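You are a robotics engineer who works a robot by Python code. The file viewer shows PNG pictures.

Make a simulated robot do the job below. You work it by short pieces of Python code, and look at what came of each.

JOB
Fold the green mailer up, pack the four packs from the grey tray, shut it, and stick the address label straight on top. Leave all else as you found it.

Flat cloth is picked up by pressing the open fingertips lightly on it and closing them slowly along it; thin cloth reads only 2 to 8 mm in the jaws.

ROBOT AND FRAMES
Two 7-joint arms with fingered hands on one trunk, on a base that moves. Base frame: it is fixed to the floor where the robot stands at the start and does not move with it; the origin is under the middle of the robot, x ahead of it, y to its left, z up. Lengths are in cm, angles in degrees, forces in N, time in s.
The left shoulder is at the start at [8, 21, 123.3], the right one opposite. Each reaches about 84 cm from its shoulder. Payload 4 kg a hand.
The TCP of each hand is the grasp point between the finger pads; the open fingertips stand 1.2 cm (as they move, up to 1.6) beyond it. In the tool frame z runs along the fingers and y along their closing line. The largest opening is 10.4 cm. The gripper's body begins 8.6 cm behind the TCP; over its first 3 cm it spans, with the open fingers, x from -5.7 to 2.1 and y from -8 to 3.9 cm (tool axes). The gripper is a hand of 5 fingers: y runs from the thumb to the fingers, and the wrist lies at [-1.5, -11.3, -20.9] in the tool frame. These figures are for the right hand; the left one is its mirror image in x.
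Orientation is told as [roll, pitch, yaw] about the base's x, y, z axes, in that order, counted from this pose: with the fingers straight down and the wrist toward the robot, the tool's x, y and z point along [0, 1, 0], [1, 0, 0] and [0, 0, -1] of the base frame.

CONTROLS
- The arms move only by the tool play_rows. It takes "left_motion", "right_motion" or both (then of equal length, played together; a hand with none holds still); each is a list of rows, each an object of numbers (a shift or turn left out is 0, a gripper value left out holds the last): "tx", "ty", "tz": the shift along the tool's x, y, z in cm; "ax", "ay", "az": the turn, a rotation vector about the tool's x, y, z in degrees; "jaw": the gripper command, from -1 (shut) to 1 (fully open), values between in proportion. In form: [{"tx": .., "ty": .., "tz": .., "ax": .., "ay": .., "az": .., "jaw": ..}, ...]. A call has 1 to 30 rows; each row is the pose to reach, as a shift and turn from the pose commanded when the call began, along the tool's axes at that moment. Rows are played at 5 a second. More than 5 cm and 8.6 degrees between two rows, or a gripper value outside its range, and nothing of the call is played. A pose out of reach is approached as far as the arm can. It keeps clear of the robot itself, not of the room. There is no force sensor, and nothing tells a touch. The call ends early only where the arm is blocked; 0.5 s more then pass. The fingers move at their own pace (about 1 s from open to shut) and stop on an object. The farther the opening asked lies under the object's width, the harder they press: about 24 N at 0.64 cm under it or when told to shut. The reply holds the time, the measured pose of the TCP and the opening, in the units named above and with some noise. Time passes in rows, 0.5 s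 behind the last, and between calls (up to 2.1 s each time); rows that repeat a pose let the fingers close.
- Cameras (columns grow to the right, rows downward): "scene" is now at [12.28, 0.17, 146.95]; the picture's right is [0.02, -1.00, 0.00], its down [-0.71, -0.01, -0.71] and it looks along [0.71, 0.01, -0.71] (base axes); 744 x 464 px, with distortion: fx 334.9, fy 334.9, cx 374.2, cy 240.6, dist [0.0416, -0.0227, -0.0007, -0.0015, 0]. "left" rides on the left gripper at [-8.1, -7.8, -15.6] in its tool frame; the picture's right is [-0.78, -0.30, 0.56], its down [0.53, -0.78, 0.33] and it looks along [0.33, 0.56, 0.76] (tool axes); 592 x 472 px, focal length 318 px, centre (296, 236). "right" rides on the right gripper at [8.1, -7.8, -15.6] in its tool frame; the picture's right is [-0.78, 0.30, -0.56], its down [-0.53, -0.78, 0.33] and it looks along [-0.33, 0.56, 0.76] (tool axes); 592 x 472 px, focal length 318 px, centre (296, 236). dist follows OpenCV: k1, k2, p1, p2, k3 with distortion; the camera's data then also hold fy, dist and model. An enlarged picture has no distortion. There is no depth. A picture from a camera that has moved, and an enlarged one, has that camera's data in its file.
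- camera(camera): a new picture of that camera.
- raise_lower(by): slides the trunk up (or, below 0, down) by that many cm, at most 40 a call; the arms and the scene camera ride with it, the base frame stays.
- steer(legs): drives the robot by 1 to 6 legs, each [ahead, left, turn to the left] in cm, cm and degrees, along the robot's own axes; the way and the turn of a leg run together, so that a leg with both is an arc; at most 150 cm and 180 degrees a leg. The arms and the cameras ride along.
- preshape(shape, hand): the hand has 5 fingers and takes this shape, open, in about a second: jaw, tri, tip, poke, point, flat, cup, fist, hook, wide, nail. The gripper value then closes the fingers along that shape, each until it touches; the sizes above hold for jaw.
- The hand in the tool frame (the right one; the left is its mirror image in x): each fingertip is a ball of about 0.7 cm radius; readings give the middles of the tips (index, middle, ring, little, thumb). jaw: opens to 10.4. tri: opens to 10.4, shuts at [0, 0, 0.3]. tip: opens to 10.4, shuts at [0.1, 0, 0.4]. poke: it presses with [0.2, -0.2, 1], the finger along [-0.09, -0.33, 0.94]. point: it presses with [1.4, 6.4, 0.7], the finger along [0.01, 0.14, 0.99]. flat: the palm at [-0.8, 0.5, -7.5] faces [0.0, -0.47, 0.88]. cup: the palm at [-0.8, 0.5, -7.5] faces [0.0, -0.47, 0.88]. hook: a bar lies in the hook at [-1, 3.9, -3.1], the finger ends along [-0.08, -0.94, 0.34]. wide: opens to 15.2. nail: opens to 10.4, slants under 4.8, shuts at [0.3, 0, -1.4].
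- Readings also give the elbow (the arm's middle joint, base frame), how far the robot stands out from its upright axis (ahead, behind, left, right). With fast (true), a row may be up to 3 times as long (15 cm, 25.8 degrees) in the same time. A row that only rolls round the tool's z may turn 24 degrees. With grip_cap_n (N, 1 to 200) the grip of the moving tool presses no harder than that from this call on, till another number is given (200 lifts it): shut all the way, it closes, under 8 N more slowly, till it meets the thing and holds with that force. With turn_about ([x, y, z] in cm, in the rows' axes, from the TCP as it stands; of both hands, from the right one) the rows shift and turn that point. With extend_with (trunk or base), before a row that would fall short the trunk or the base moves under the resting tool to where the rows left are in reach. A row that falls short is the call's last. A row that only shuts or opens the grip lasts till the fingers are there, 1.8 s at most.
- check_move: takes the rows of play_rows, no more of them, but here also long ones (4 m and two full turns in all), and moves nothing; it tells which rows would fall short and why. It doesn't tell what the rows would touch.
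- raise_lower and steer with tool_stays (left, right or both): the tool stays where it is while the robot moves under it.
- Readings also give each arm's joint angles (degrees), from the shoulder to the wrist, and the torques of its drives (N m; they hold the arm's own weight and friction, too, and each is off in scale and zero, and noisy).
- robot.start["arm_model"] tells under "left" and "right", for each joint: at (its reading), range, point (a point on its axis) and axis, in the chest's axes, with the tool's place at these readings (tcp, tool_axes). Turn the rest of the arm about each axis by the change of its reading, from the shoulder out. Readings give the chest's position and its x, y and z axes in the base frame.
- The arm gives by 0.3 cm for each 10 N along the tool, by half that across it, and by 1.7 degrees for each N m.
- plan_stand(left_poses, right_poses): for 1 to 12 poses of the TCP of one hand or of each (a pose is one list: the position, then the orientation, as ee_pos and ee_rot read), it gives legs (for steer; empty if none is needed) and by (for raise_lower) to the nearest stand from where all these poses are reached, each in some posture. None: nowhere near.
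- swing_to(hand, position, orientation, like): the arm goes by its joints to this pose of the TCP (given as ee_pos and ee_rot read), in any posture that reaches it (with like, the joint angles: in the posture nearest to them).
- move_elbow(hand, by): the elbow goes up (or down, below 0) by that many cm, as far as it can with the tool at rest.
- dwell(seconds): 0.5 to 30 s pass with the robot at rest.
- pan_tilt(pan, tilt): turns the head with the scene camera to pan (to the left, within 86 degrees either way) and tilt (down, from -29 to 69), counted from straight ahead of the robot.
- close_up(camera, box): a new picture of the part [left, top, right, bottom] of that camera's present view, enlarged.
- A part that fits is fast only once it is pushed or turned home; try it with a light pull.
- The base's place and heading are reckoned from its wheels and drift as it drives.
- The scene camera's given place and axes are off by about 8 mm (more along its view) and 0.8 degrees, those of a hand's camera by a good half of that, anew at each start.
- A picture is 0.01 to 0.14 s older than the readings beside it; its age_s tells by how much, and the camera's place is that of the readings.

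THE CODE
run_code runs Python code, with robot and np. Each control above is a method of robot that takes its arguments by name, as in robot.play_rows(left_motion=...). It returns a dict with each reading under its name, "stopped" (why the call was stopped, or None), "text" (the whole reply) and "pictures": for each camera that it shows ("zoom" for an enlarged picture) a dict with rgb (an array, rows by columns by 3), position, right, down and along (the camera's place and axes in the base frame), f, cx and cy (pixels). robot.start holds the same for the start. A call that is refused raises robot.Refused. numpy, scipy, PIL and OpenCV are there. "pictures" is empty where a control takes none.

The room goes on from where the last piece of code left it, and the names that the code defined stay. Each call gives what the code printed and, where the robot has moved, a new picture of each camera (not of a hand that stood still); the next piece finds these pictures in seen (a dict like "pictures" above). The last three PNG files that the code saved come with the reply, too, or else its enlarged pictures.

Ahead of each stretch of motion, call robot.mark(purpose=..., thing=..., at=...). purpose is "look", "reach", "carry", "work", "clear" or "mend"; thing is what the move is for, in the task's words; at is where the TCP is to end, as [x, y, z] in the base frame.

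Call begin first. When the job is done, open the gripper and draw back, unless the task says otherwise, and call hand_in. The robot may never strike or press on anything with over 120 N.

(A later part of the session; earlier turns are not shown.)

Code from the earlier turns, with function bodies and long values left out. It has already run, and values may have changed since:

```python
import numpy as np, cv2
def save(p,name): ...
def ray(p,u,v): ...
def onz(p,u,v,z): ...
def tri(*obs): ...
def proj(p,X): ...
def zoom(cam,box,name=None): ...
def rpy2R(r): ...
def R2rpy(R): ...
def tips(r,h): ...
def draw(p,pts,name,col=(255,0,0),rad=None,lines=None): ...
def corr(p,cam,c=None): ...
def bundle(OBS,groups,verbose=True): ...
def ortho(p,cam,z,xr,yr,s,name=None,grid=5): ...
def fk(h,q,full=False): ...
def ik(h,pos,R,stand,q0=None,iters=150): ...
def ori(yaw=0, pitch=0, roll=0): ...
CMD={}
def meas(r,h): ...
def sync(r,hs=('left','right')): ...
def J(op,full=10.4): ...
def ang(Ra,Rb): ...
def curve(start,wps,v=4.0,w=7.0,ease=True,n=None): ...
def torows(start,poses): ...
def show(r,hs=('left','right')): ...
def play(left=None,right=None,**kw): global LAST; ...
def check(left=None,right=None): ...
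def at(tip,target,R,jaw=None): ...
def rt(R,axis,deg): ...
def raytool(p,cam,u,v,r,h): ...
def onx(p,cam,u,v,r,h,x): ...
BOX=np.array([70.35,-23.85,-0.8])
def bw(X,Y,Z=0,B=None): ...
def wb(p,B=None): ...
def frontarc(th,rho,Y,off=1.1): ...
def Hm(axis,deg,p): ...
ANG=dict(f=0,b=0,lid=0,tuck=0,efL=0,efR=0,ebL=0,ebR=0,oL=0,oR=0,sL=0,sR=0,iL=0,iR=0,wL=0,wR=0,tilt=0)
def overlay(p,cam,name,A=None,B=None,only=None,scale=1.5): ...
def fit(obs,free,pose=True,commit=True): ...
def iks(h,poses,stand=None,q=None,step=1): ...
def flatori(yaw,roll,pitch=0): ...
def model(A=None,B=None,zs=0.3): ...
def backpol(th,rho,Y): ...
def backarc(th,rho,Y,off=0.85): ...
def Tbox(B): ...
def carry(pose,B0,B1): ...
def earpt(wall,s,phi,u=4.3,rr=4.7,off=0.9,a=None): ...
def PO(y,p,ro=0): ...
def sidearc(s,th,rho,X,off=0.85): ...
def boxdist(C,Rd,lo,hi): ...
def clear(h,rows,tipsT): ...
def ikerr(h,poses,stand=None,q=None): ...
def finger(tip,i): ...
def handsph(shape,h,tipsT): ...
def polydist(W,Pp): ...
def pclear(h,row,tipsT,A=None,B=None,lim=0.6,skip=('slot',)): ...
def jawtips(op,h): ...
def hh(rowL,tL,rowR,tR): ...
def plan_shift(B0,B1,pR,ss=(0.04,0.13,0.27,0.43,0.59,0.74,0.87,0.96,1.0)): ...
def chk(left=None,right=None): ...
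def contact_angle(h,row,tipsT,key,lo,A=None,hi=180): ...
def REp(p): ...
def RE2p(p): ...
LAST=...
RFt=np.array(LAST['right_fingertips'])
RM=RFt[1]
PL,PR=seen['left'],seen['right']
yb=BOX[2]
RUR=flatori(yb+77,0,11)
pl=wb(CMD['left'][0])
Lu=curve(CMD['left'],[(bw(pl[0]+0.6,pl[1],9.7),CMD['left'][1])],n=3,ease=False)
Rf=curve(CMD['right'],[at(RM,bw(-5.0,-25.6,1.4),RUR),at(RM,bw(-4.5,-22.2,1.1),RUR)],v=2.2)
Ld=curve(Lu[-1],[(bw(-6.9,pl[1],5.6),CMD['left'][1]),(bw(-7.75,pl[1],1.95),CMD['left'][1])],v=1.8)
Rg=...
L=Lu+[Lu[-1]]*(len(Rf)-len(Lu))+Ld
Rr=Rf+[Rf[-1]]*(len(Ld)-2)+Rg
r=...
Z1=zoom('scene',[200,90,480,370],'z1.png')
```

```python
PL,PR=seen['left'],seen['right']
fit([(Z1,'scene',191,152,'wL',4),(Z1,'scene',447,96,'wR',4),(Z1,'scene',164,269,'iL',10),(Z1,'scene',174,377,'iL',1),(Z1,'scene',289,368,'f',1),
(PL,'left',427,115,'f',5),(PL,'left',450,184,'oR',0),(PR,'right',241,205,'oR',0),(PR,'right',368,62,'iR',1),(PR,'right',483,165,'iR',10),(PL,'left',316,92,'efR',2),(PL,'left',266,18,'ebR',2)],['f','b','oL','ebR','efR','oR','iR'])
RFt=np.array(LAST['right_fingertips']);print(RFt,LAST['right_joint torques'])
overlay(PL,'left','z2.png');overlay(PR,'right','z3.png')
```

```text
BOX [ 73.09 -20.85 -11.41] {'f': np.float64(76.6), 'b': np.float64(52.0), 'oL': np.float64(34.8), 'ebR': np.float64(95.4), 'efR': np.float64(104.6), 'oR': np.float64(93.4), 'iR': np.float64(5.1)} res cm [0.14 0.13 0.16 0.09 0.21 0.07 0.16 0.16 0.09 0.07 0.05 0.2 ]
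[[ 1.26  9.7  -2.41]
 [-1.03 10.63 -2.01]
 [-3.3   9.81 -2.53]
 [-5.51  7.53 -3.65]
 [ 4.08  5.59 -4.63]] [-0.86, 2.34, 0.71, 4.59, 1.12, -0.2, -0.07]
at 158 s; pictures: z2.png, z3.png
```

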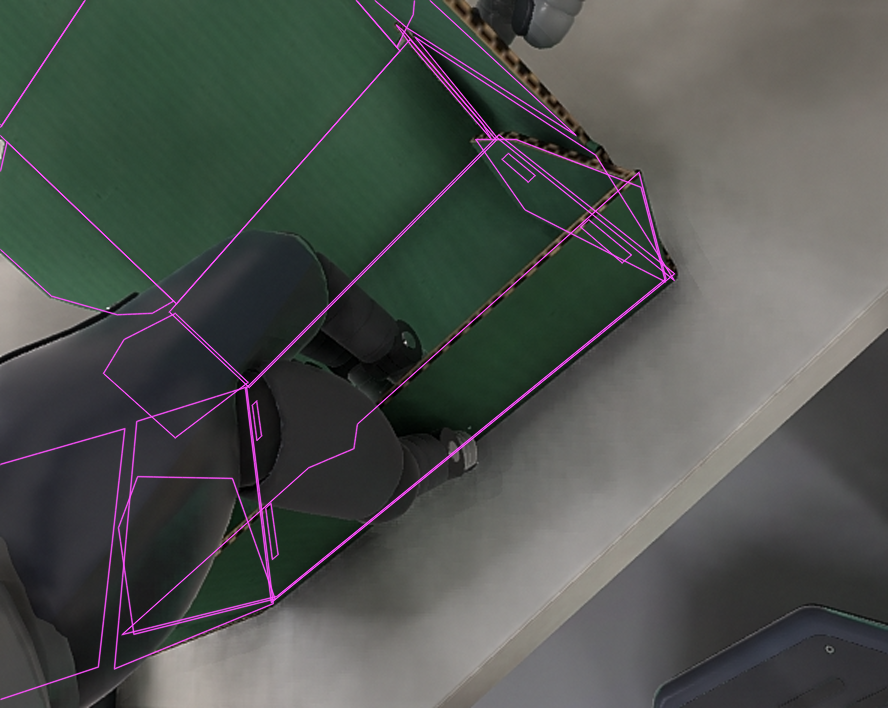

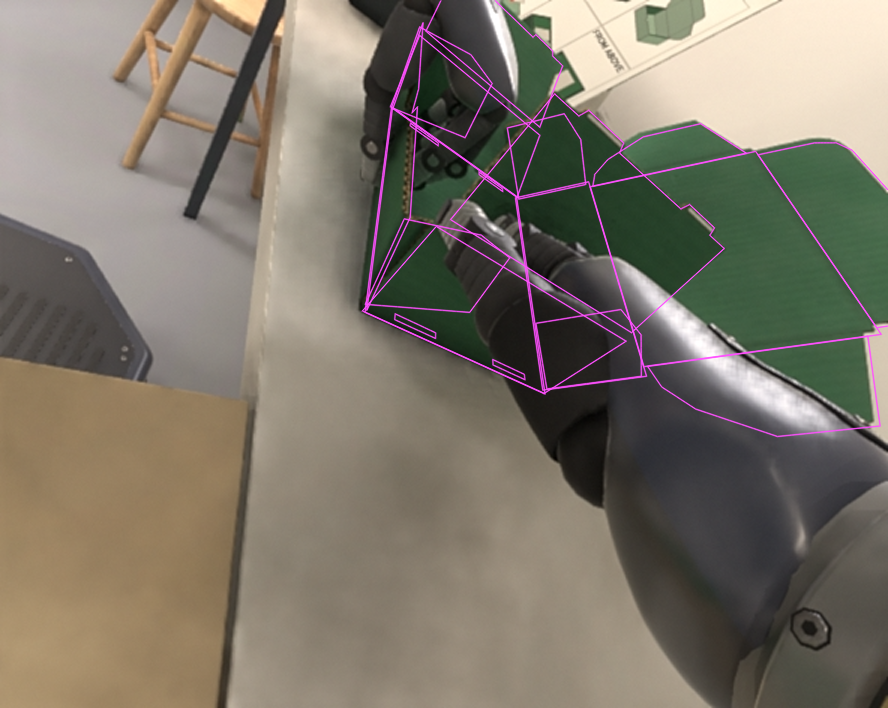

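```python
def dense(h,tipsT):
    T=np.array(tipsT,float).copy()
    if h=='right': T[:,0]*=-1
    out=[]
    for i in range(4):
        Jn=finger(T[i],i)[:3]+[T[i]];rr=(1.25,1.0,0.85,0.7);P_=[];R_=[]
        for k in range(3):
            for u in np.linspace(0,1,12,endpoint=False): P_.append(Jn[k]*(1-u)+Jn[k+1]*u);R_.append(rr[k]*(1-u)+rr[k+1]*u)
        P_.append(T[i]);R_.append(0.7);out.append((np.array(P_),np.array(R_)))
    u=np.linspace(1,0,40)[:,None];out.append((T[4]*(1-u)+u*np.array([-0.6,-3.2,-9.0]),0.72+1.25*u[:,0]**1.3))
    if h=='right':
        for P_,R_ in out: P_[:,0]*=-1
    return out
def crossing(row,D,Y0=-11.25):
    res=[]
    for P_,R_ in D:
        W=np.array([wb(p) for p in P_@row[1].T+row[0]]);dy=np.maximum(np.abs(W[:,1]-Y0)-0.15,0);ok=dy<R_
        if not ok.any(): res.append((np.nan,np.nan,W[-1,1]-Y0));continue
        zz=np.where(ok,W[:,2]-np.sqrt(np.maximum(R_**2-dy**2,0)),99);j=zz.argmin();res.append((W[j,0],zz[j],W[-1,1]-Y0))
    return np.array(res)
D=dense('right',RFt);RM=RFt[1];yb=BOX[2]
for yw,pt,ro in ((45,22,0),(45,22,-6),(45,22,6),(42,20,6),(48,20,6),(45,18,10)):
    Rq=flatori(yb+yw,ro,pt);row=at(RM,bw(4.4,-9.7,7.3),Rq)
    print(yw,pt,ro);print(crossing(row,D).T.round(2),pclear('right',row,RFt,dict(f=90,b=90,efR=89,ebR=89,oR=35,sR=1,iR=1),None,1.5))
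```

```text
45 22 0
[[ 0.16  3.26  5.33   nan -3.78]
 [ 7.71  6.95  7.08   nan  7.13]
 [ 2.45  1.55 -0.73 -4.08  1.16]] ['b:tip2 1.3', 'efR:th0.1 0.1', 'ebR:tip2 0.1', 'wR:tip2 1.3', 'iR:palm -0.1']
45 22 -6
[[-0.07  3.25  5.33   nan -3.68]
 [ 7.48  6.96  7.28   nan  6.64]
 [ 2.42  1.55 -0.7  -4.03  1.1 ]] ['b:tip2 1.3', 'efR:th0.1 -0.3', 'ebR:f1.2 0.2', 'wR:tip2 1.2', 'iR:th1.0 0.1']
45 22 6
[[ 0.24  3.28  5.31   nan -3.85]
 [ 7.92  6.95  6.87   nan  7.61]
 [ 2.47  1.55 -0.74 -4.1   1.19]] ['b:tip2 1.3', 'efR:th0.1 0.6', 'ebR:tip2 -0.0', 'wR:tip2 1.3', 'iR:palm -0.4']
42 20 6
[[-0.07  3.23  5.19   nan -4.16]
 [ 8.16  7.03  6.99   nan  7.85]
 [ 2.6   1.55 -0.79 -4.13  1.61]] ['b:tip2 1.5', 'efR:th0.1 0.8', 'ebR:tip2 0.0', 'wR:tip2 1.5', 'iR:palm 0.4']
48 20 6
[[ 0.48  3.36  5.43   nan -3.51]
 [ 7.98  6.99  6.83   nan  7.86]
 [ 2.35  1.55 -0.7  -4.06  0.83]] ['b:tip2 1.2', 'efR:th0.1 0.9', 'ebR:tip2 -0.1', 'wR:tip2 1.2', 'iR:palm 0.1']
45 18 10
[[ 0.4   3.32  5.28   nan -3.72]
 [ 8.34  7.06  6.8    nan  8.41]
 [ 2.49  1.55 -0.75 -4.11  1.26]] ['b:tip2 1.4', 'efR:th0.1 1.4', 'ebR:tip2 -0.1', 'wR:tip2 1.4', 'iR:palm 0.5']
at 158 s; pictures: none, as the robot has not moved
```

```python
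def inbox(row,B=None): return carry(row,BOX if B is None else B,[0,0,0])+((row[2] if len(row)>2 else None),)
def frombox(row,B): return carry(row,[0,0,0],B)+((row[2] if len(row)>2 else None),)
B0=BOX.copy();B1=np.array([73.5,-25.0,-13.0])
RQ=flatori(yb+40,-3,19)
c0=crossing(at(RM,bw(4.4,-9.85,7.3),RQ),D);print(c0.T.round(2))
def dragrow(Xc,zc,dY=0,RQ=None):
    RQ=flatori(BOX[2]+40,-3,19) if RQ is None else RQ
    return at(RM,bw(4.4+Xc-c0[1,0],-9.85+dY,7.3+zc-c0[1,1]),RQ)
RUR=CMD['right'][1]
Rr=[at(RM,sidearc(-1,t,r_,-2.5),RUR) for t,r_ in ((86,9.0),(74,9.6),(62,10.6),(51,11.8),(42,13.2))]
Rr+=curve(Rr[-1],[at(RM,bw(-2.2,-25.3,9.6),flatori(yb+72,0,12)),at(RM,bw(-0.5,-24,13),flatori(yb+63,0,15)),at(RM,bw(6,-15,12),flatori(yb+47,-2,18)),dragrow(8.9,9.6,0.2)],v=3.4,ease=False)
pL=(CMD['left'][0]+[0,0,0.3],CMD['left'][1])
Ls,Bs=plan_shift(B0,B1,pL,(0.1,0.3,0.55,0.8,0.95,1.0));n0=7
L=[CMD['left']]*n0+Ls;Bs=[B0]*n0+Bs
L+=[(L[-1][0]-[0,0,0.45],L[-1][1])]*(len(Rr)-len(L));Bs+=[B1]*(len(Rr)-len(Bs))
Rr=[frombox(inbox(a,B0),B) for a,B in zip(Rr,Bs)]
A=dict(oR=36,sR=1,iR=1,efR=89,ebR=89)
for i in range(4,len(Rr)): print(i,pclear('right',Rr[i],RFt,A,Bs[i],1.2),hh(L[i],jawtips(0.3,'left'),Rr[i],RFt))
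clear('right',Rr,RFt)
BOX[:]=B1
DR=[(8.6,8.05),(7.6,7.7),(6.4,7.55),(5.2,7.25),(4.0,6.85),(3.0,6.45),(2.9,6.0)];bb=[53,58,67,76,83,90,90]
Dr=[dragrow(*a) for a in DR]
for a,b in zip(Dr,bb): print(b,pclear('right',a,RFt,dict(A,b=b,f=88),None,1.0),hh(L[-1],jawtips(0.3,'left'),a,RFt))
clear('right',Dr,RFt)
BOX[:]=B0
print(chk(left=L,right=Rr+Dr))
```

```text
[[-0.23  3.18   nan   nan -4.15]
 [ 7.93  7.03   nan   nan  7.28]
 [ 2.49  1.4  -0.93 -4.23  1.67]]
4 ['iR:f1.2 -0.9'] (np.float64(17.4), 'f0.0', 'tip1')
5 ['iR:tip1 1.0'] (np.float64(20.2), 'cam', 'tip0')
6 [] (np.float64(19.4), 'cam', 'th0.0')
7 [] (np.float64(18.0), 'cam', 'th0.0')
8 [] (np.float64(16.7), 'cam', 'th0.0')
9 [] (np.float64(15.0), 'f0.0', 'tip0')
10 [] (np.float64(12.9), 'f0.0', 'th0.0')
11 [] (np.float64(10.8), 'cam', 'cam')
12 [] (np.float64(7.9), 'cam', 'cam')
13 [] (np.float64(5.6), 'cam', 'cam')
right {'disp': np.float64(37.4), 'board': np.float64(12.1), 'rack': np.float64(6.8)} lowest 7.65
53 ['ebR:f1.2 0.0'] (np.float64(5.8), 'cam', 'cam')
58 ['ebR:f1.2 -0.4'] (np.float64(5.4), 'cam', 'cam')
67 ['ebR:f1.2 -0.3'] (np.float64(5.0), 'cam', 'cam')
76 ['efR:th0.3 0.7', 'ebR:f1.2 -0.3'] (np.float64(4.8), 'cam', 'cam')
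83 ['efR:th0.1 -0.0', 'ebR:f1.2 -0.3', 'iR:palm 0.8'] (np.float64(4.8), 'cam', 'cam')
90 ['efR:th0.1 -0.4', 'ebR:f1.2 -0.2', 'iR:palm 0.5'] (np.float64(4.9), 'cam', 'cam')
90 ['efR:th0.1 -0.7', 'ebR:f1.2 -0.4', 'iR:palm 0.1'] (np.float64(5.1), 'cam', 'cam')
right {'disp': np.float64(37.8), 'board': np.float64(7.8), 'rack': np.float64(7.9)} lowest 5.53
every row is in reach
at 158 s; pictures: scene
```

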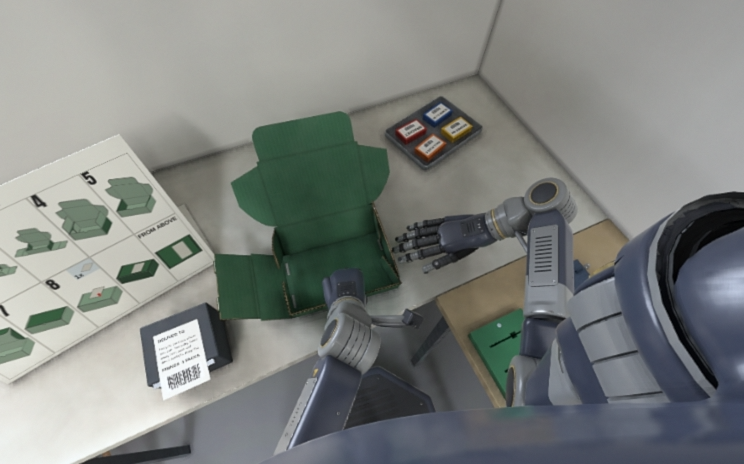

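```python
Rr=[at(RM,sidearc(-1,t,r_,-2.5),RUR) for t,r_ in ((86,9.0),(74,9.6),(62,10.6),(51,11.8),(40,13.2))]
Rr+=curve(Rr[-1],[at(RM,bw(-2.2,-25.4,8.8),flatori(yb+72,0,12)),at(RM,bw(-0.5,-24.2,13),flatori(yb+63,0,15)),at(RM,bw(6,-15,12),flatori(yb+47,-2,18)),dragrow(8.9,9.7,0.2)],v=3.4,ease=False)
L=[CMD['left']]*n0+Ls;_,Bs=plan_shift(B0,B1,pL,(0.1,0.3,0.55,0.8,0.95,1.0));Bs=[B0]*n0+Bs
L+=[(L[-1][0]-[0,0,0.45],L[-1][1])]*(len(Rr)-len(L));Bs+=[B1]*(len(Rr)-len(Bs))
Rr=[frombox(inbox(a,B0),B) for a,B in zip(Rr,Bs)]
robot.mark(purpose='reach',thing='green mailer right back ear',at=list(Rr[-1][0]))
r=play(left=L,right=Rr);BOX[:]=B1;ANG.update(A)
print(r['right_fingertips'])
Z1=zoom('scene',[210,90,490,370],'z1.png');overlay(Z1,'scene','z2.png')
```

```text
t 161.1 stopped None chest z 130.35
  left [ 65.62 -24.8   82.39] [0.1, -5.3, -22.2] err [ 0.06 -0.14  0.14] 0.3deg w 0.0 elbow [34.63, 4.72, 103.08] q [43.3, -25.9, -81.5, 87.9, -51.9, -49.2, 40.7]
  right [ 72.32 -40.41  84.74] [-3.0, -18.9, 28.6] err [-0.19 -0.06  0.18] 0.2deg w 0.0 elbow [37.92, -25.68, 100.76] q [85.0, -6.7, -47.4, 91.2, 50.8, -75.5, -87.8]
[[1.26, 9.7, -2.41], [-0.92, 10.59, -1.93], [-3.3, 9.81, -2.53], [-5.51, 7.53, -3.65], [4.08, 5.59, -4.63]]
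at 161 s; pictures: scene, right, left, z1.png, z2.png
```

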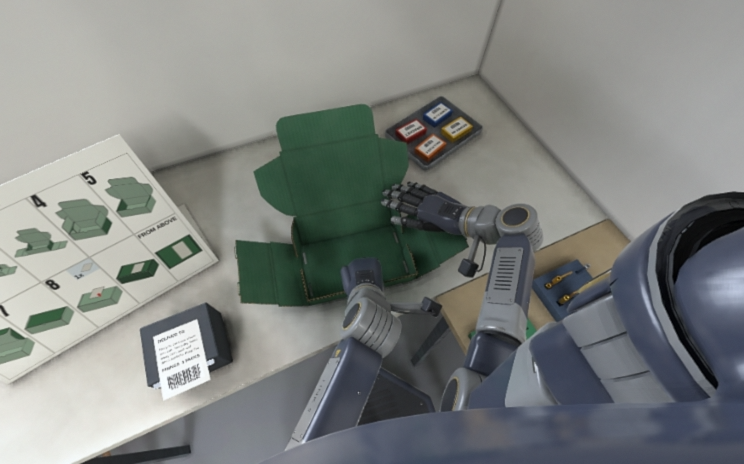

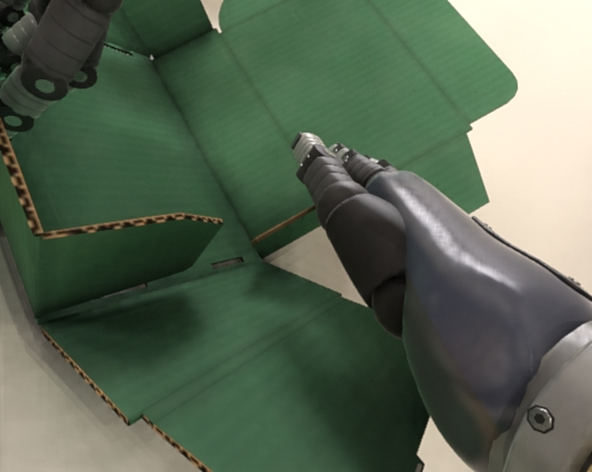

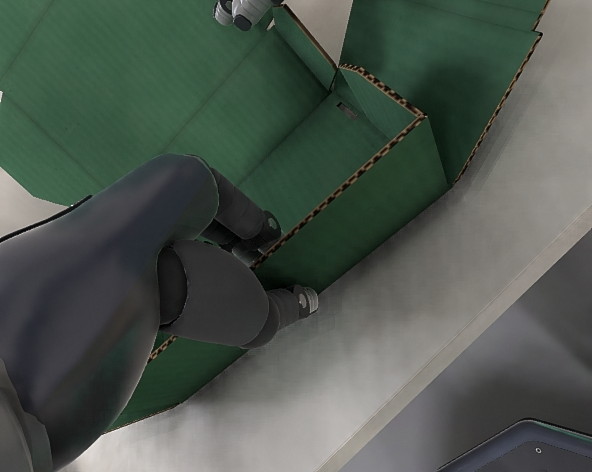

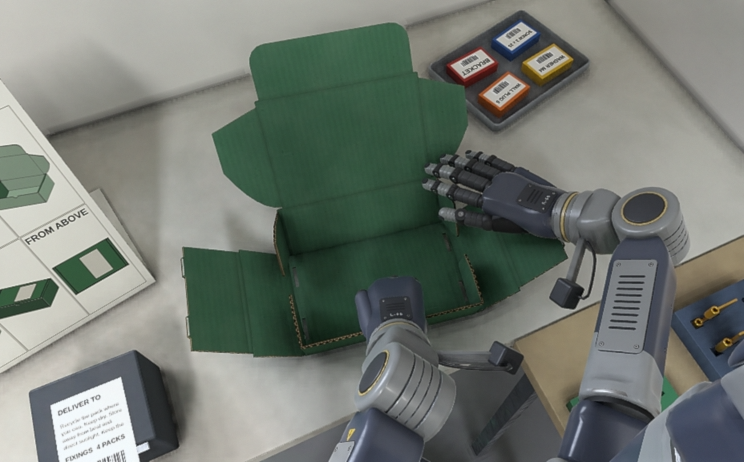

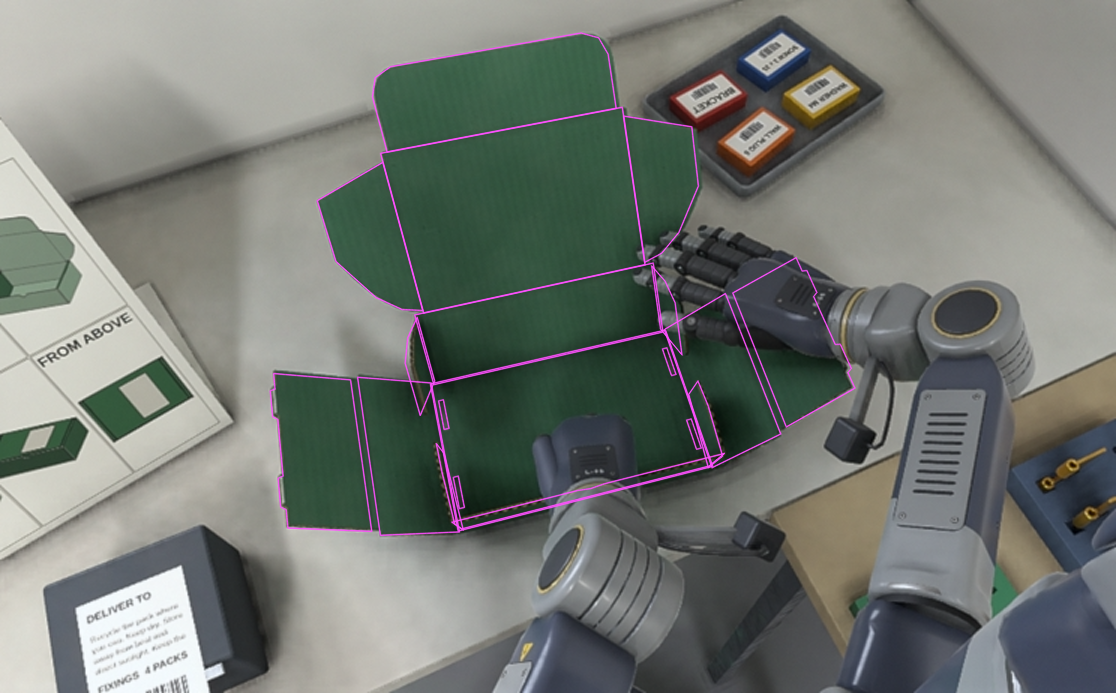

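```python
PL,PR=seen['left'],seen['right']
fit([(Z1,'scene',212,134,'wL',4),(Z1,'scene',464,85,'wR',4),(Z1,'scene',183,246,'iL',10),(Z1,'scene',192,351,'iL',1),
(PL,'left',427,115,'f',5),(PL,'left',452,186,'oR',0),(PL,'left',541,35,'oR',1),(PL,'left',340,66,'efR',2),(PL,'left',286,5,'ebR',2),(PL,'left',337,66,'ebR',1),
(PR,'right',38,235,'f',5),(PR,'right',222,222,'efR',2),(PR,'right',130,423,'oR',1),(PR,'right',488,203,'wR',4),(PR,'right',152,57,'base',1)],['f','b','oL','ebR','efR','oR'])
overlay(PL,'left','z2.png');overlay(PR,'right','z3.png',scale=2)
```

```text
BOX [ 73.38 -25.04 -13.33] {'f': np.float64(77.6), 'b': np.float64(52.6), 'oL': np.float64(35.8), 'ebR': np.float64(84.9), 'efR': np.float64(89.7), 'oR': np.float64(39.4)} res cm [0.08 0.16 0.16 0.09 0.08 0.06 0.11 0.08 0.23 0.14 0.08 0.14 0.11 0.12 0.23]
at 161 s; pictures: z2.png, z3.png
```

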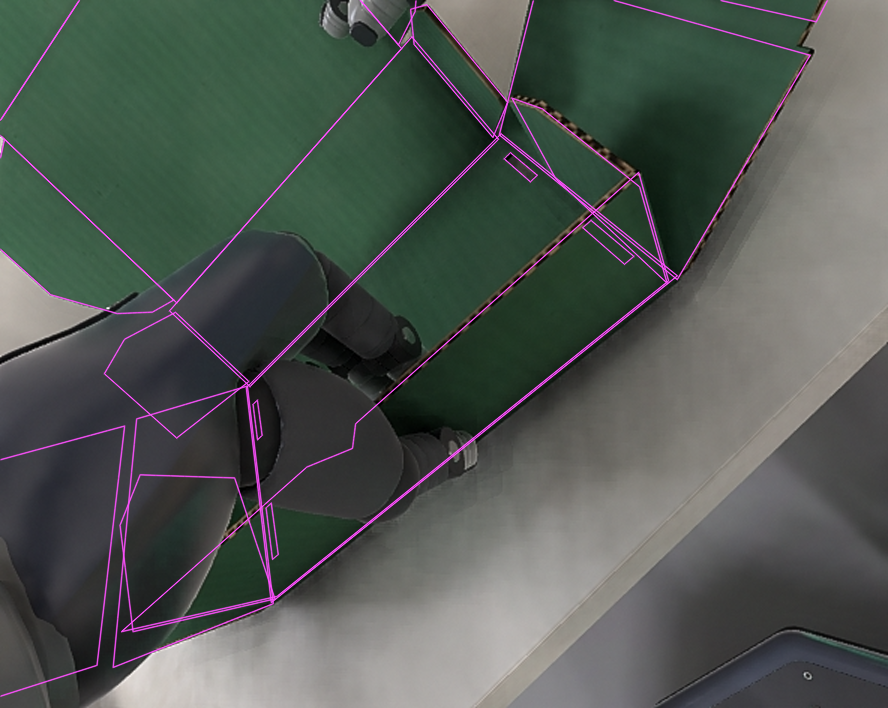

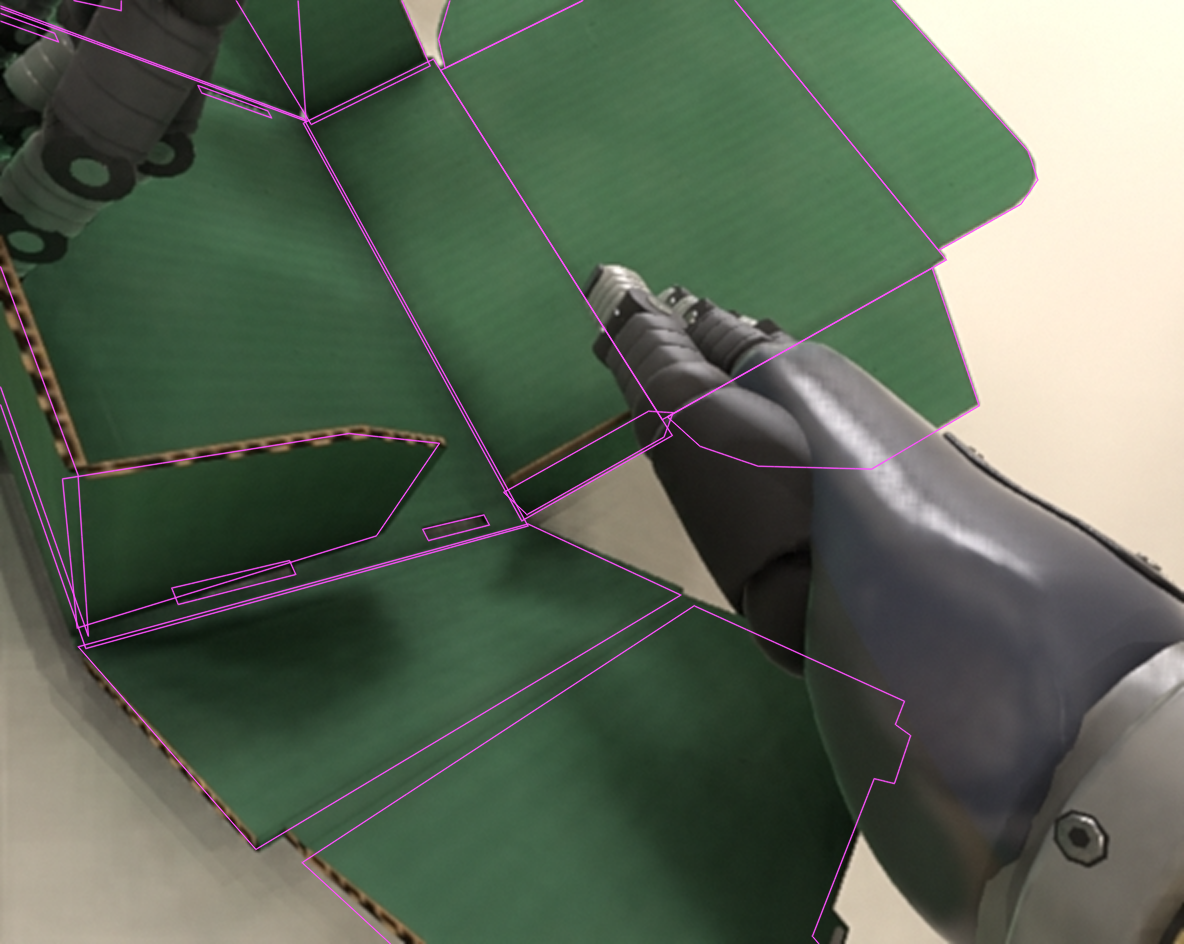

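```python
Dr=[dragrow(8.8,8.9,-0.1),dragrow(8.6,8.0,-0.2),dragrow(7.9,7.7,-0.2),dragrow(7.0,7.55,-0.15),dragrow(6.0,7.4,-0.1),dragrow(5.2,7.15,0),dragrow(4.6,6.95,0)]
p0,R0_=CMD['left'][0].copy(),CMD['left'][1];ex=bw(1,0)-bw(0,0)
L=[(p0-[0,0,0.25],R0_),(p0-[0,0,0.4],R0_),(p0-[0,0,0.4],R0_)]+[(p0-[0,0,0.4]+ex*d,ori(-22.2,pt)) for d,pt in ((0.15,3),(0.35,1),(0.55,-1),(0.7,-2))]
print(chk(left=L,right=Dr))
robot.mark(purpose='work',thing='green mailer back wall',at=list(Dr[-1][0]))
r=play(left=L,right=Dr);print(r['right_fingertips'],[wb(t) for t in tips(r,'right')])
ANG.update(b=80,f=88)
Z1=zoom('scene',[210,90,490,370],'z1.png')
PL=robot.camera(camera='left')['pictures']['left'];PR=robot.camera(camera='right')['pictures']['right']
overlay(PL,'left','z2.png');overlay(PR,'right','z3.png')
```

```text
every row is in reach
t 163.0 stopped None chest z 130.33
  left [ 66.19 -24.83  82.33] [0.1, 1.9, -22.0] err [-0.05 -0.01  0.48] 0.2deg w 0.0 elbow [36.34, 2.42, 103.0] q [55.8, -25.3, -91.6, 86.5, -43.4, -56.7, 32.6]
  right [ 67.81 -39.49  81.98] [-3.2, -19.2, 28.0] err [-0.26  0.1   0.17] 0.3deg w 0.0 elbow [39.3, -21.34, 101.65] q [89.3, -15.7, -37.6, 91.5, 47.3, -82.0, -101.4]
[[1.26, 9.7, -2.41], [-0.92, 10.59, -1.93], [-3.18, 9.9, -2.34], [-5.51, 7.53, -3.65], [4.08, 5.59, -4.63]] [array([ 3.29, -8.75,  7.38]), array([ 5.47, -9.78,  7.33]), array([  6.32, -12.  ,   7.61]), array([  5.77, -15.48,   8.19]), array([-2.07, -9.56,  7.97])]
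at 163 s; pictures: scene, right, left, z1.png, z2.png, z3.png
```

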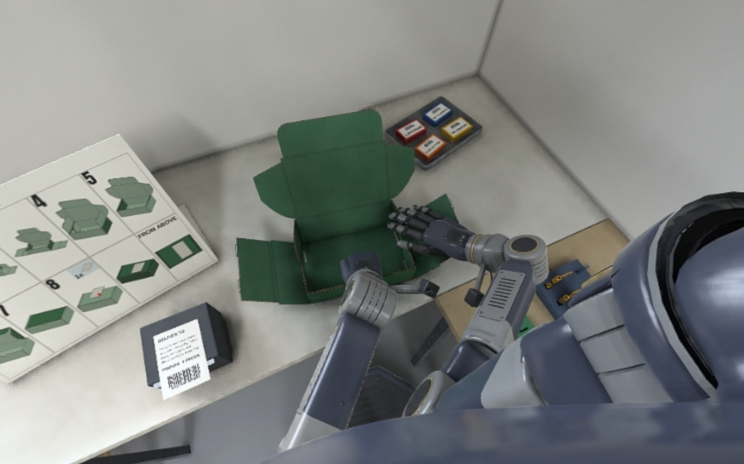

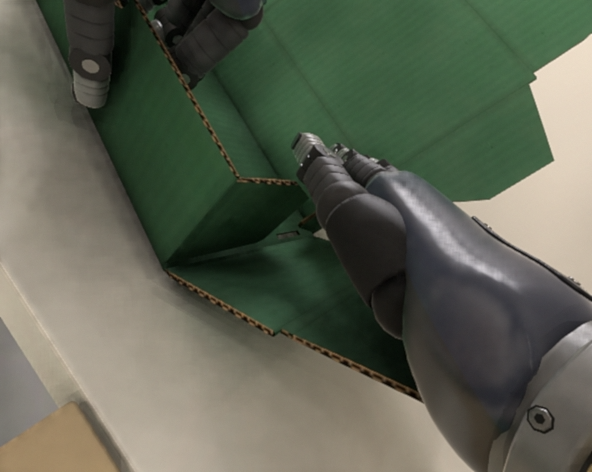

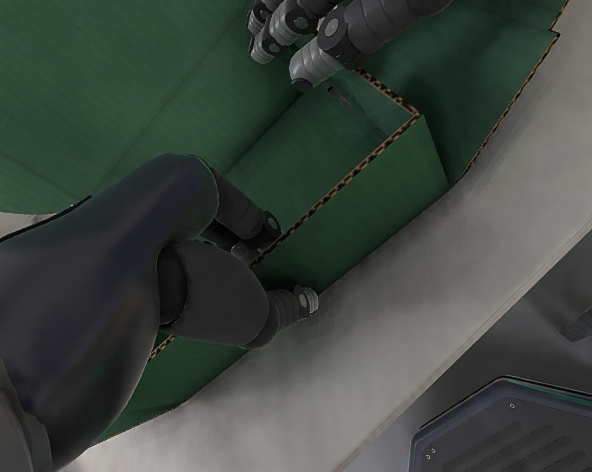

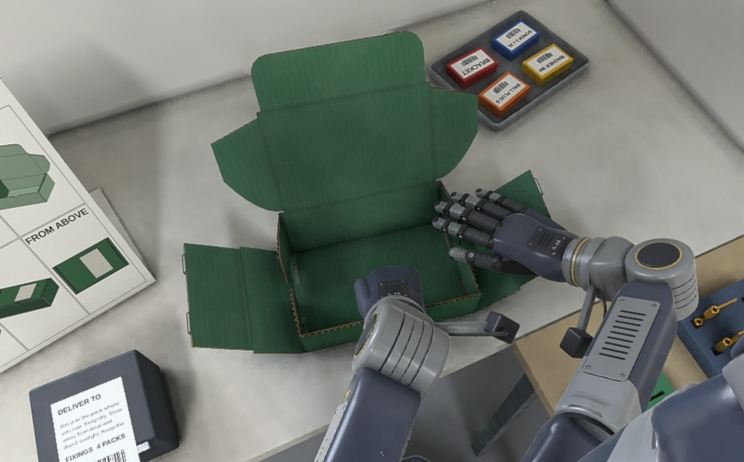

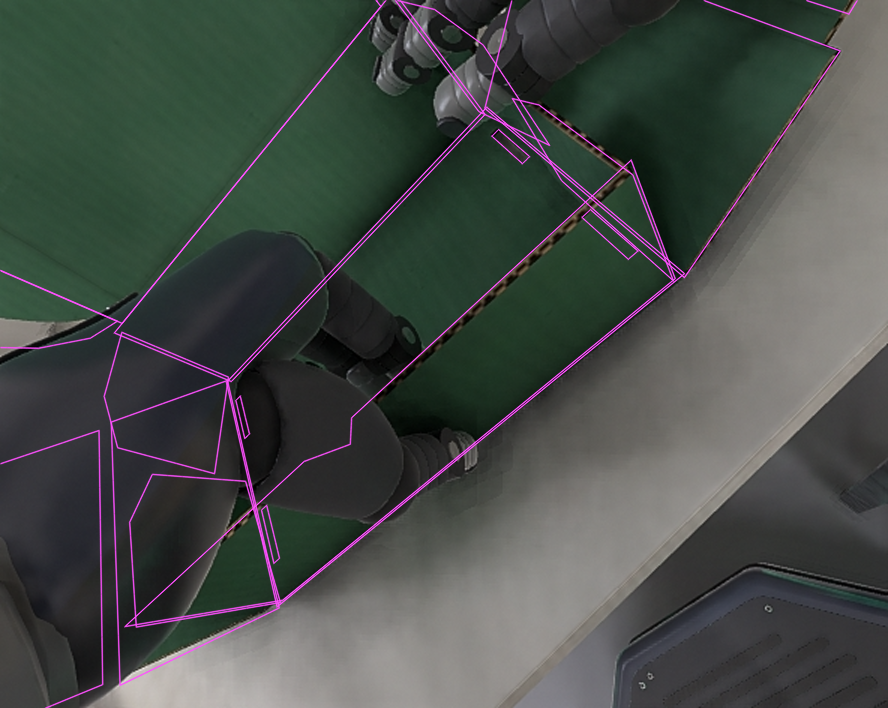

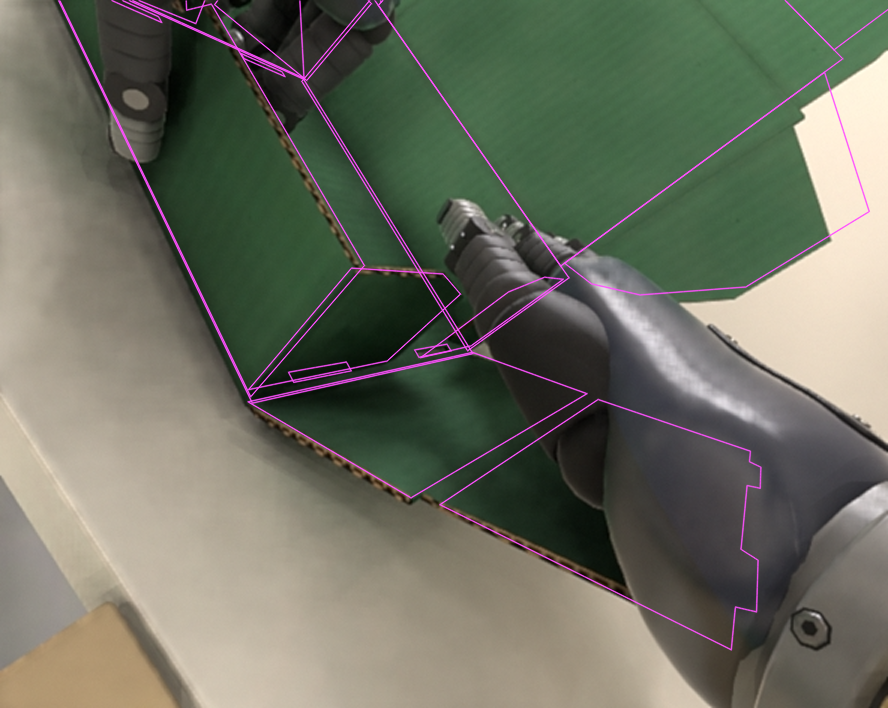

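```python
fit([(Z1,'scene',210,145,'wL',4),(Z1,'scene',477,96,'wR',4),(Z1,'scene',185,243,'iL',10),(Z1,'scene',193,347,'iL',1),(Z1,'scene',529,170,'iR',10),(Z1,'scene',300,336,'f',1),
(PL,'left',419,114,'f',5),(PL,'left',455,184,'oR',0),(PL,'left',558,35,'oR',1),
(PR,'right',238,179,'f',5),(PR,'right',275,334,'oR',1),(PR,'right',553,159,'wR',4),(PR,'right',166,269,'base',3)],['f','b','oL','oR','tiltF'])
overlay(PL,'left','z2.png');overlay(PR,'right','z3.png')
Zb=zoom('scene',[360,185,460,285],'z0.png')
RFt=np.array(LAST['right_fingertips']);D=dense('right',RFt);print(crossing(meas(LAST,'right'),D).T.round(2))
```

```text
BOX [ 73.49 -25.09 -13.79] {'f': np.float64(86.1), 'b': np.float64(67.8), 'oL': np.float64(36.7), 'oR': np.float64(39.4), 'tiltF': np.float64(-0.2)} res cm [0.16 0.18 0.07 0.07 0.08 0.16 0.24 0.05 0.06 0.14 0.17 0.08 0.13]
[[ 0.88  4.22  6.3    nan -3.03]
 [ 8.05  7.12  7.15   nan  7.37]
 [ 2.54  1.54 -0.68 -4.17  1.7 ]]
at 163 s; pictures: z2.png, z3.png, z0.png
```

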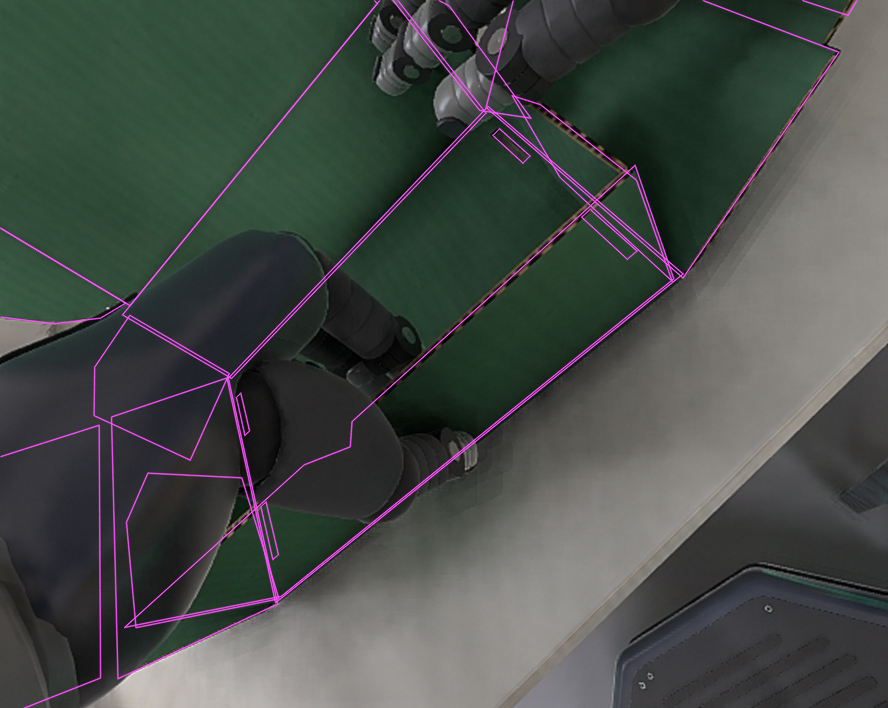

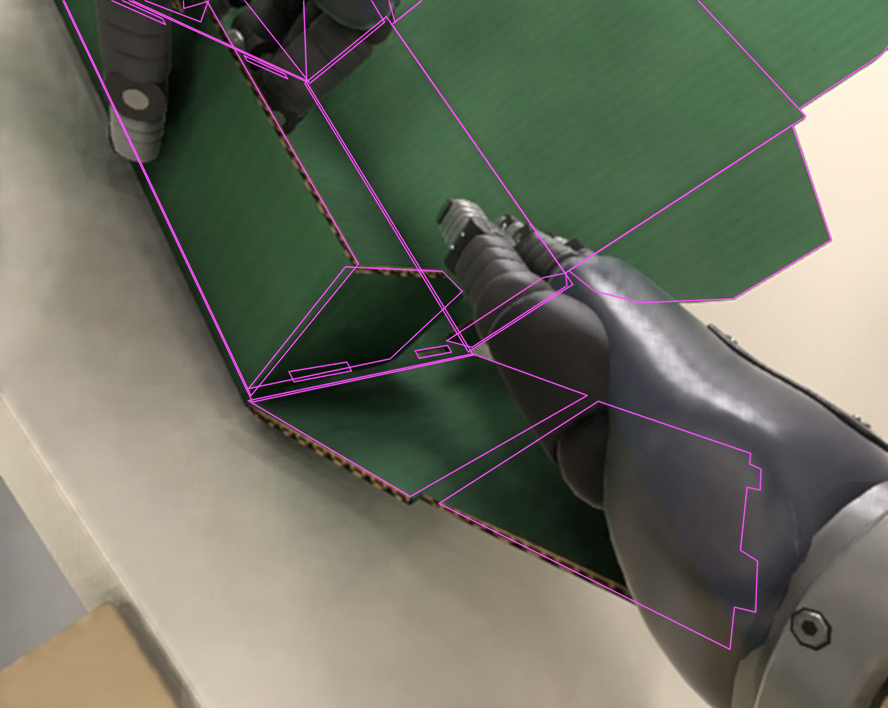

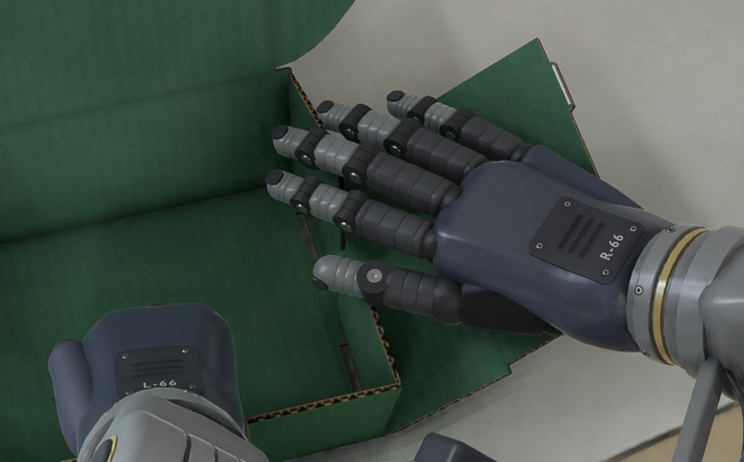

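```python
Zc=zoom('scene',[378,200,430,250],'z0.png')
Zl=zoom('left',[225,0,385,125],'z1.png')
Zr=zoom('right',[220,120,400,270],'z2.png')
overlay(Zc,'scene','z0.png',only=['eb','ef','b'],scale=1.3)
```

```text
at 163 s; pictures: z1.png, z2.png, z0.png
```

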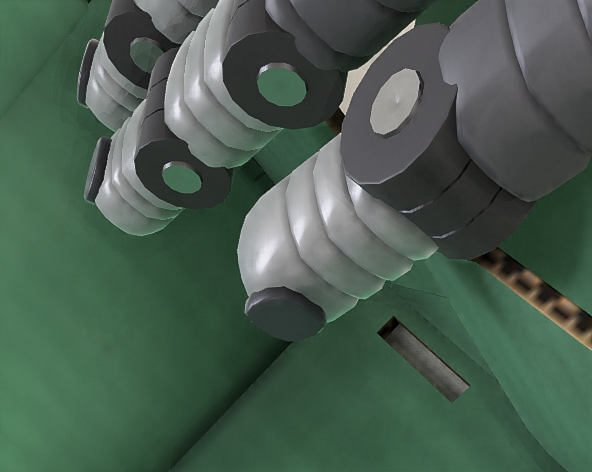

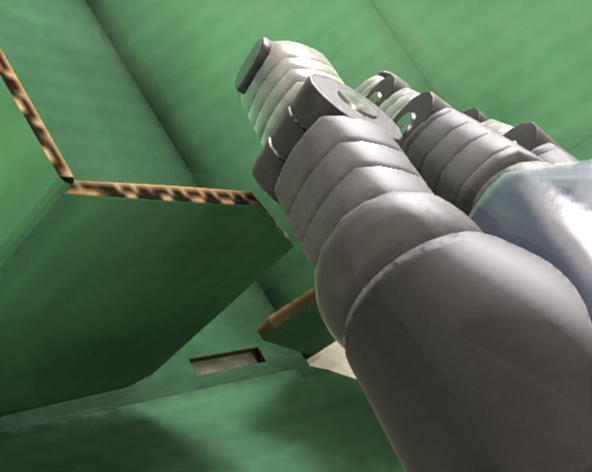

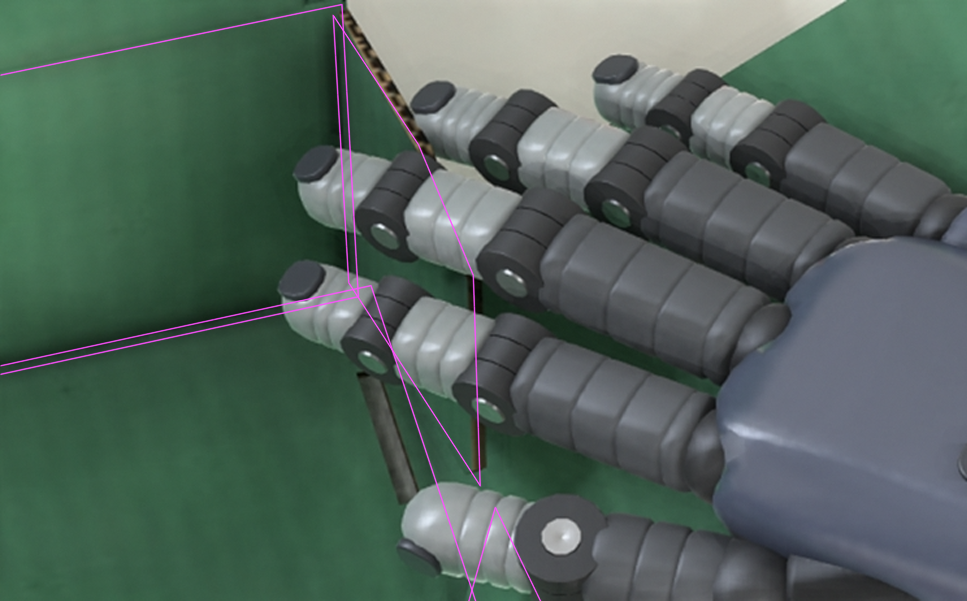

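```python
qs,ql=corr(Zc,'scene'),corr(Zl,'left');pm,Rm=meas(LAST,'right')
for nm,a,b in (('midDIP',(383,236),(145,55)),('idxDIP',(369,362),(181,177)),('idxPIP',(487,410),(281,84)),('thIP',(561,537),(395,102))):
    X_,e=tri((qs,a[0]/1.3,a[1]/1.3),(ql,*b));print(nm,wb(X_),e,'tool',Rm.T@(X_-pm))
for i in (0,1): print(np.round(finger(RFt[i]*[-1,1,1],i),2))
print(crossing((pm,Rm),D,-11.8).T.round(2), model(zs=0.15)['ebR'][[2,3]]-0, [wb(p) for p in model(zs=0.15)['ebR']])
```

```text
midDIP [  3.8  -10.1    8.35] [0.09, 0.09] tool [-0.21  9.53 -3.42]
idxDIP [ 1.58 -9.25  7.9 ] [0.07, 0.07] tool [ 1.91  8.35 -3.47]
idxPIP [ -0.29 -10.78   8.76] [0.1, 0.1] tool [ 1.93  6.36 -5.08]
thIP [ -3.27 -11.13   9.35] [0.11, 0.11] tool [ 3.57  4.24 -6.54]
[[-1.2   2.3  -7.9 ]
 [-1.23  6.07 -5.83]
 [-1.25  8.15 -4.11]
 [-1.26  9.7  -2.41]]
[[ 1.1   2.3  -7.9 ]
 [ 1.02  6.15 -5.21]
 [ 0.96  8.57 -3.44]
 [ 0.92 10.41 -2.06]]
[[ 0.23  3.61  6.3    nan -3.3 ]
 [ 8.31  7.33  6.91   nan  7.39]
 [ 3.09  2.09 -0.13 -3.62  2.25]] [[ 73.6  -37.33  87.67]
 [ 76.39 -37.78  87.86]] [array([  7.46, -11.25,   0.39]), array([  1.11, -11.86,   3.  ]), array([  3.02, -11.86,   7.67]), array([  5.85, -11.64,   7.86]), array([  9.93, -11.25,   6.4 ])]
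at 163 s; pictures: none, as the robot has not moved
```

```python
ANG['tiltF']=0
RQ2=flatori(BOX[2]+40,2,19)
def dr(Xc,zreal,RQ_=RQ2,dY=-0.3): return dragrow(Xc,zreal-0.3,dY,RQ_)
Dr=[dr(5.2,8.2,flatori(BOX[2]+40,-1,19),-0.15),dr(6.6,8.7),dr(7.9,8.4),dr(8.0,7.6),dr(7.5,7.4),dr(6.6,7.3),dr(5.7,7.1),dr(5.0,6.9)]
for a,b in zip(Dr,(64,63,63,63,65,72,78,83)): print(b,pclear('right',a,RFt,dict(b=b),None,0.8))
print(chk(right=Dr))
robot.mark(purpose='mend',thing='green mailer back wall',at=list(Dr[-1][0]))
r=play(right=Dr);print(r['right_fingertips'],[wb(t) for t in tips(r,'right')])
Z1=zoom('scene',[210,90,490,370],'z1.png');Zb=zoom('scene',[360,185,460,285],'z0.png')
PL=robot.camera(camera='left')['pictures']['left'];PR=robot.camera(camera='right')['pictures']['right'];save(PL,'z2.png')
```

```text
64 ['ebR:f1.2 -0.1', 'iR:palm 0.7']
63 ['ebR:f1.2 0.3']
63 ['ebR:f1.2 0.3', 'wR:tip2 0.7']
63 ['b:tip2 0.8', 'ebR:f1.2 -0.4', 'wR:tip2 0.2', 'iR:palm 0.2']
65 ['b:tip2 0.7', 'ebR:f1.2 -0.7', 'wR:tip2 0.4', 'iR:palm -0.2']
72 ['b:tip2 0.6', 'ebR:f1.2 -0.6', 'wR:tip2 0.4', 'iR:palm -0.3']
78 ['b:tip2 0.7', 'efR:th0.1 0.8', 'ebR:f1.2 -0.7', 'wR:tip2 0.7', 'iR:palm -0.5']
83 ['b:tip2 0.7', 'efR:th0.1 0.3', 'ebR:f1.2 -0.6', 'iR:palm -0.7']
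every row is in reach
t 165.0 stopped None chest z 130.34
  right [ 67.82 -39.43  81.73] [1.8, -19.1, 25.1] err [-0.31  0.01  0.18] 0.4deg w 0.0 elbow [38.68, -22.45, 101.61] q [88.5, -13.4, -38.4, 89.5, 48.4, -82.2, -96.0]
[[1.26, 9.7, -2.41], [-1.08, 10.61, -1.98], [-3.27, 9.69, -2.4], [-5.51, 7.53, -3.65], [4.08, 5.59, -4.63]] [array([ 3.68, -9.1 ,  7.22]), array([  5.94, -10.27,   7.04]), array([  6.56, -12.6 ,   7.07]), array([  6.1 , -15.9 ,   7.48]), array([-1.65, -9.88,  8.05])]
at 165 s; pictures: scene, right, z1.png, z0.png, z2.png
```

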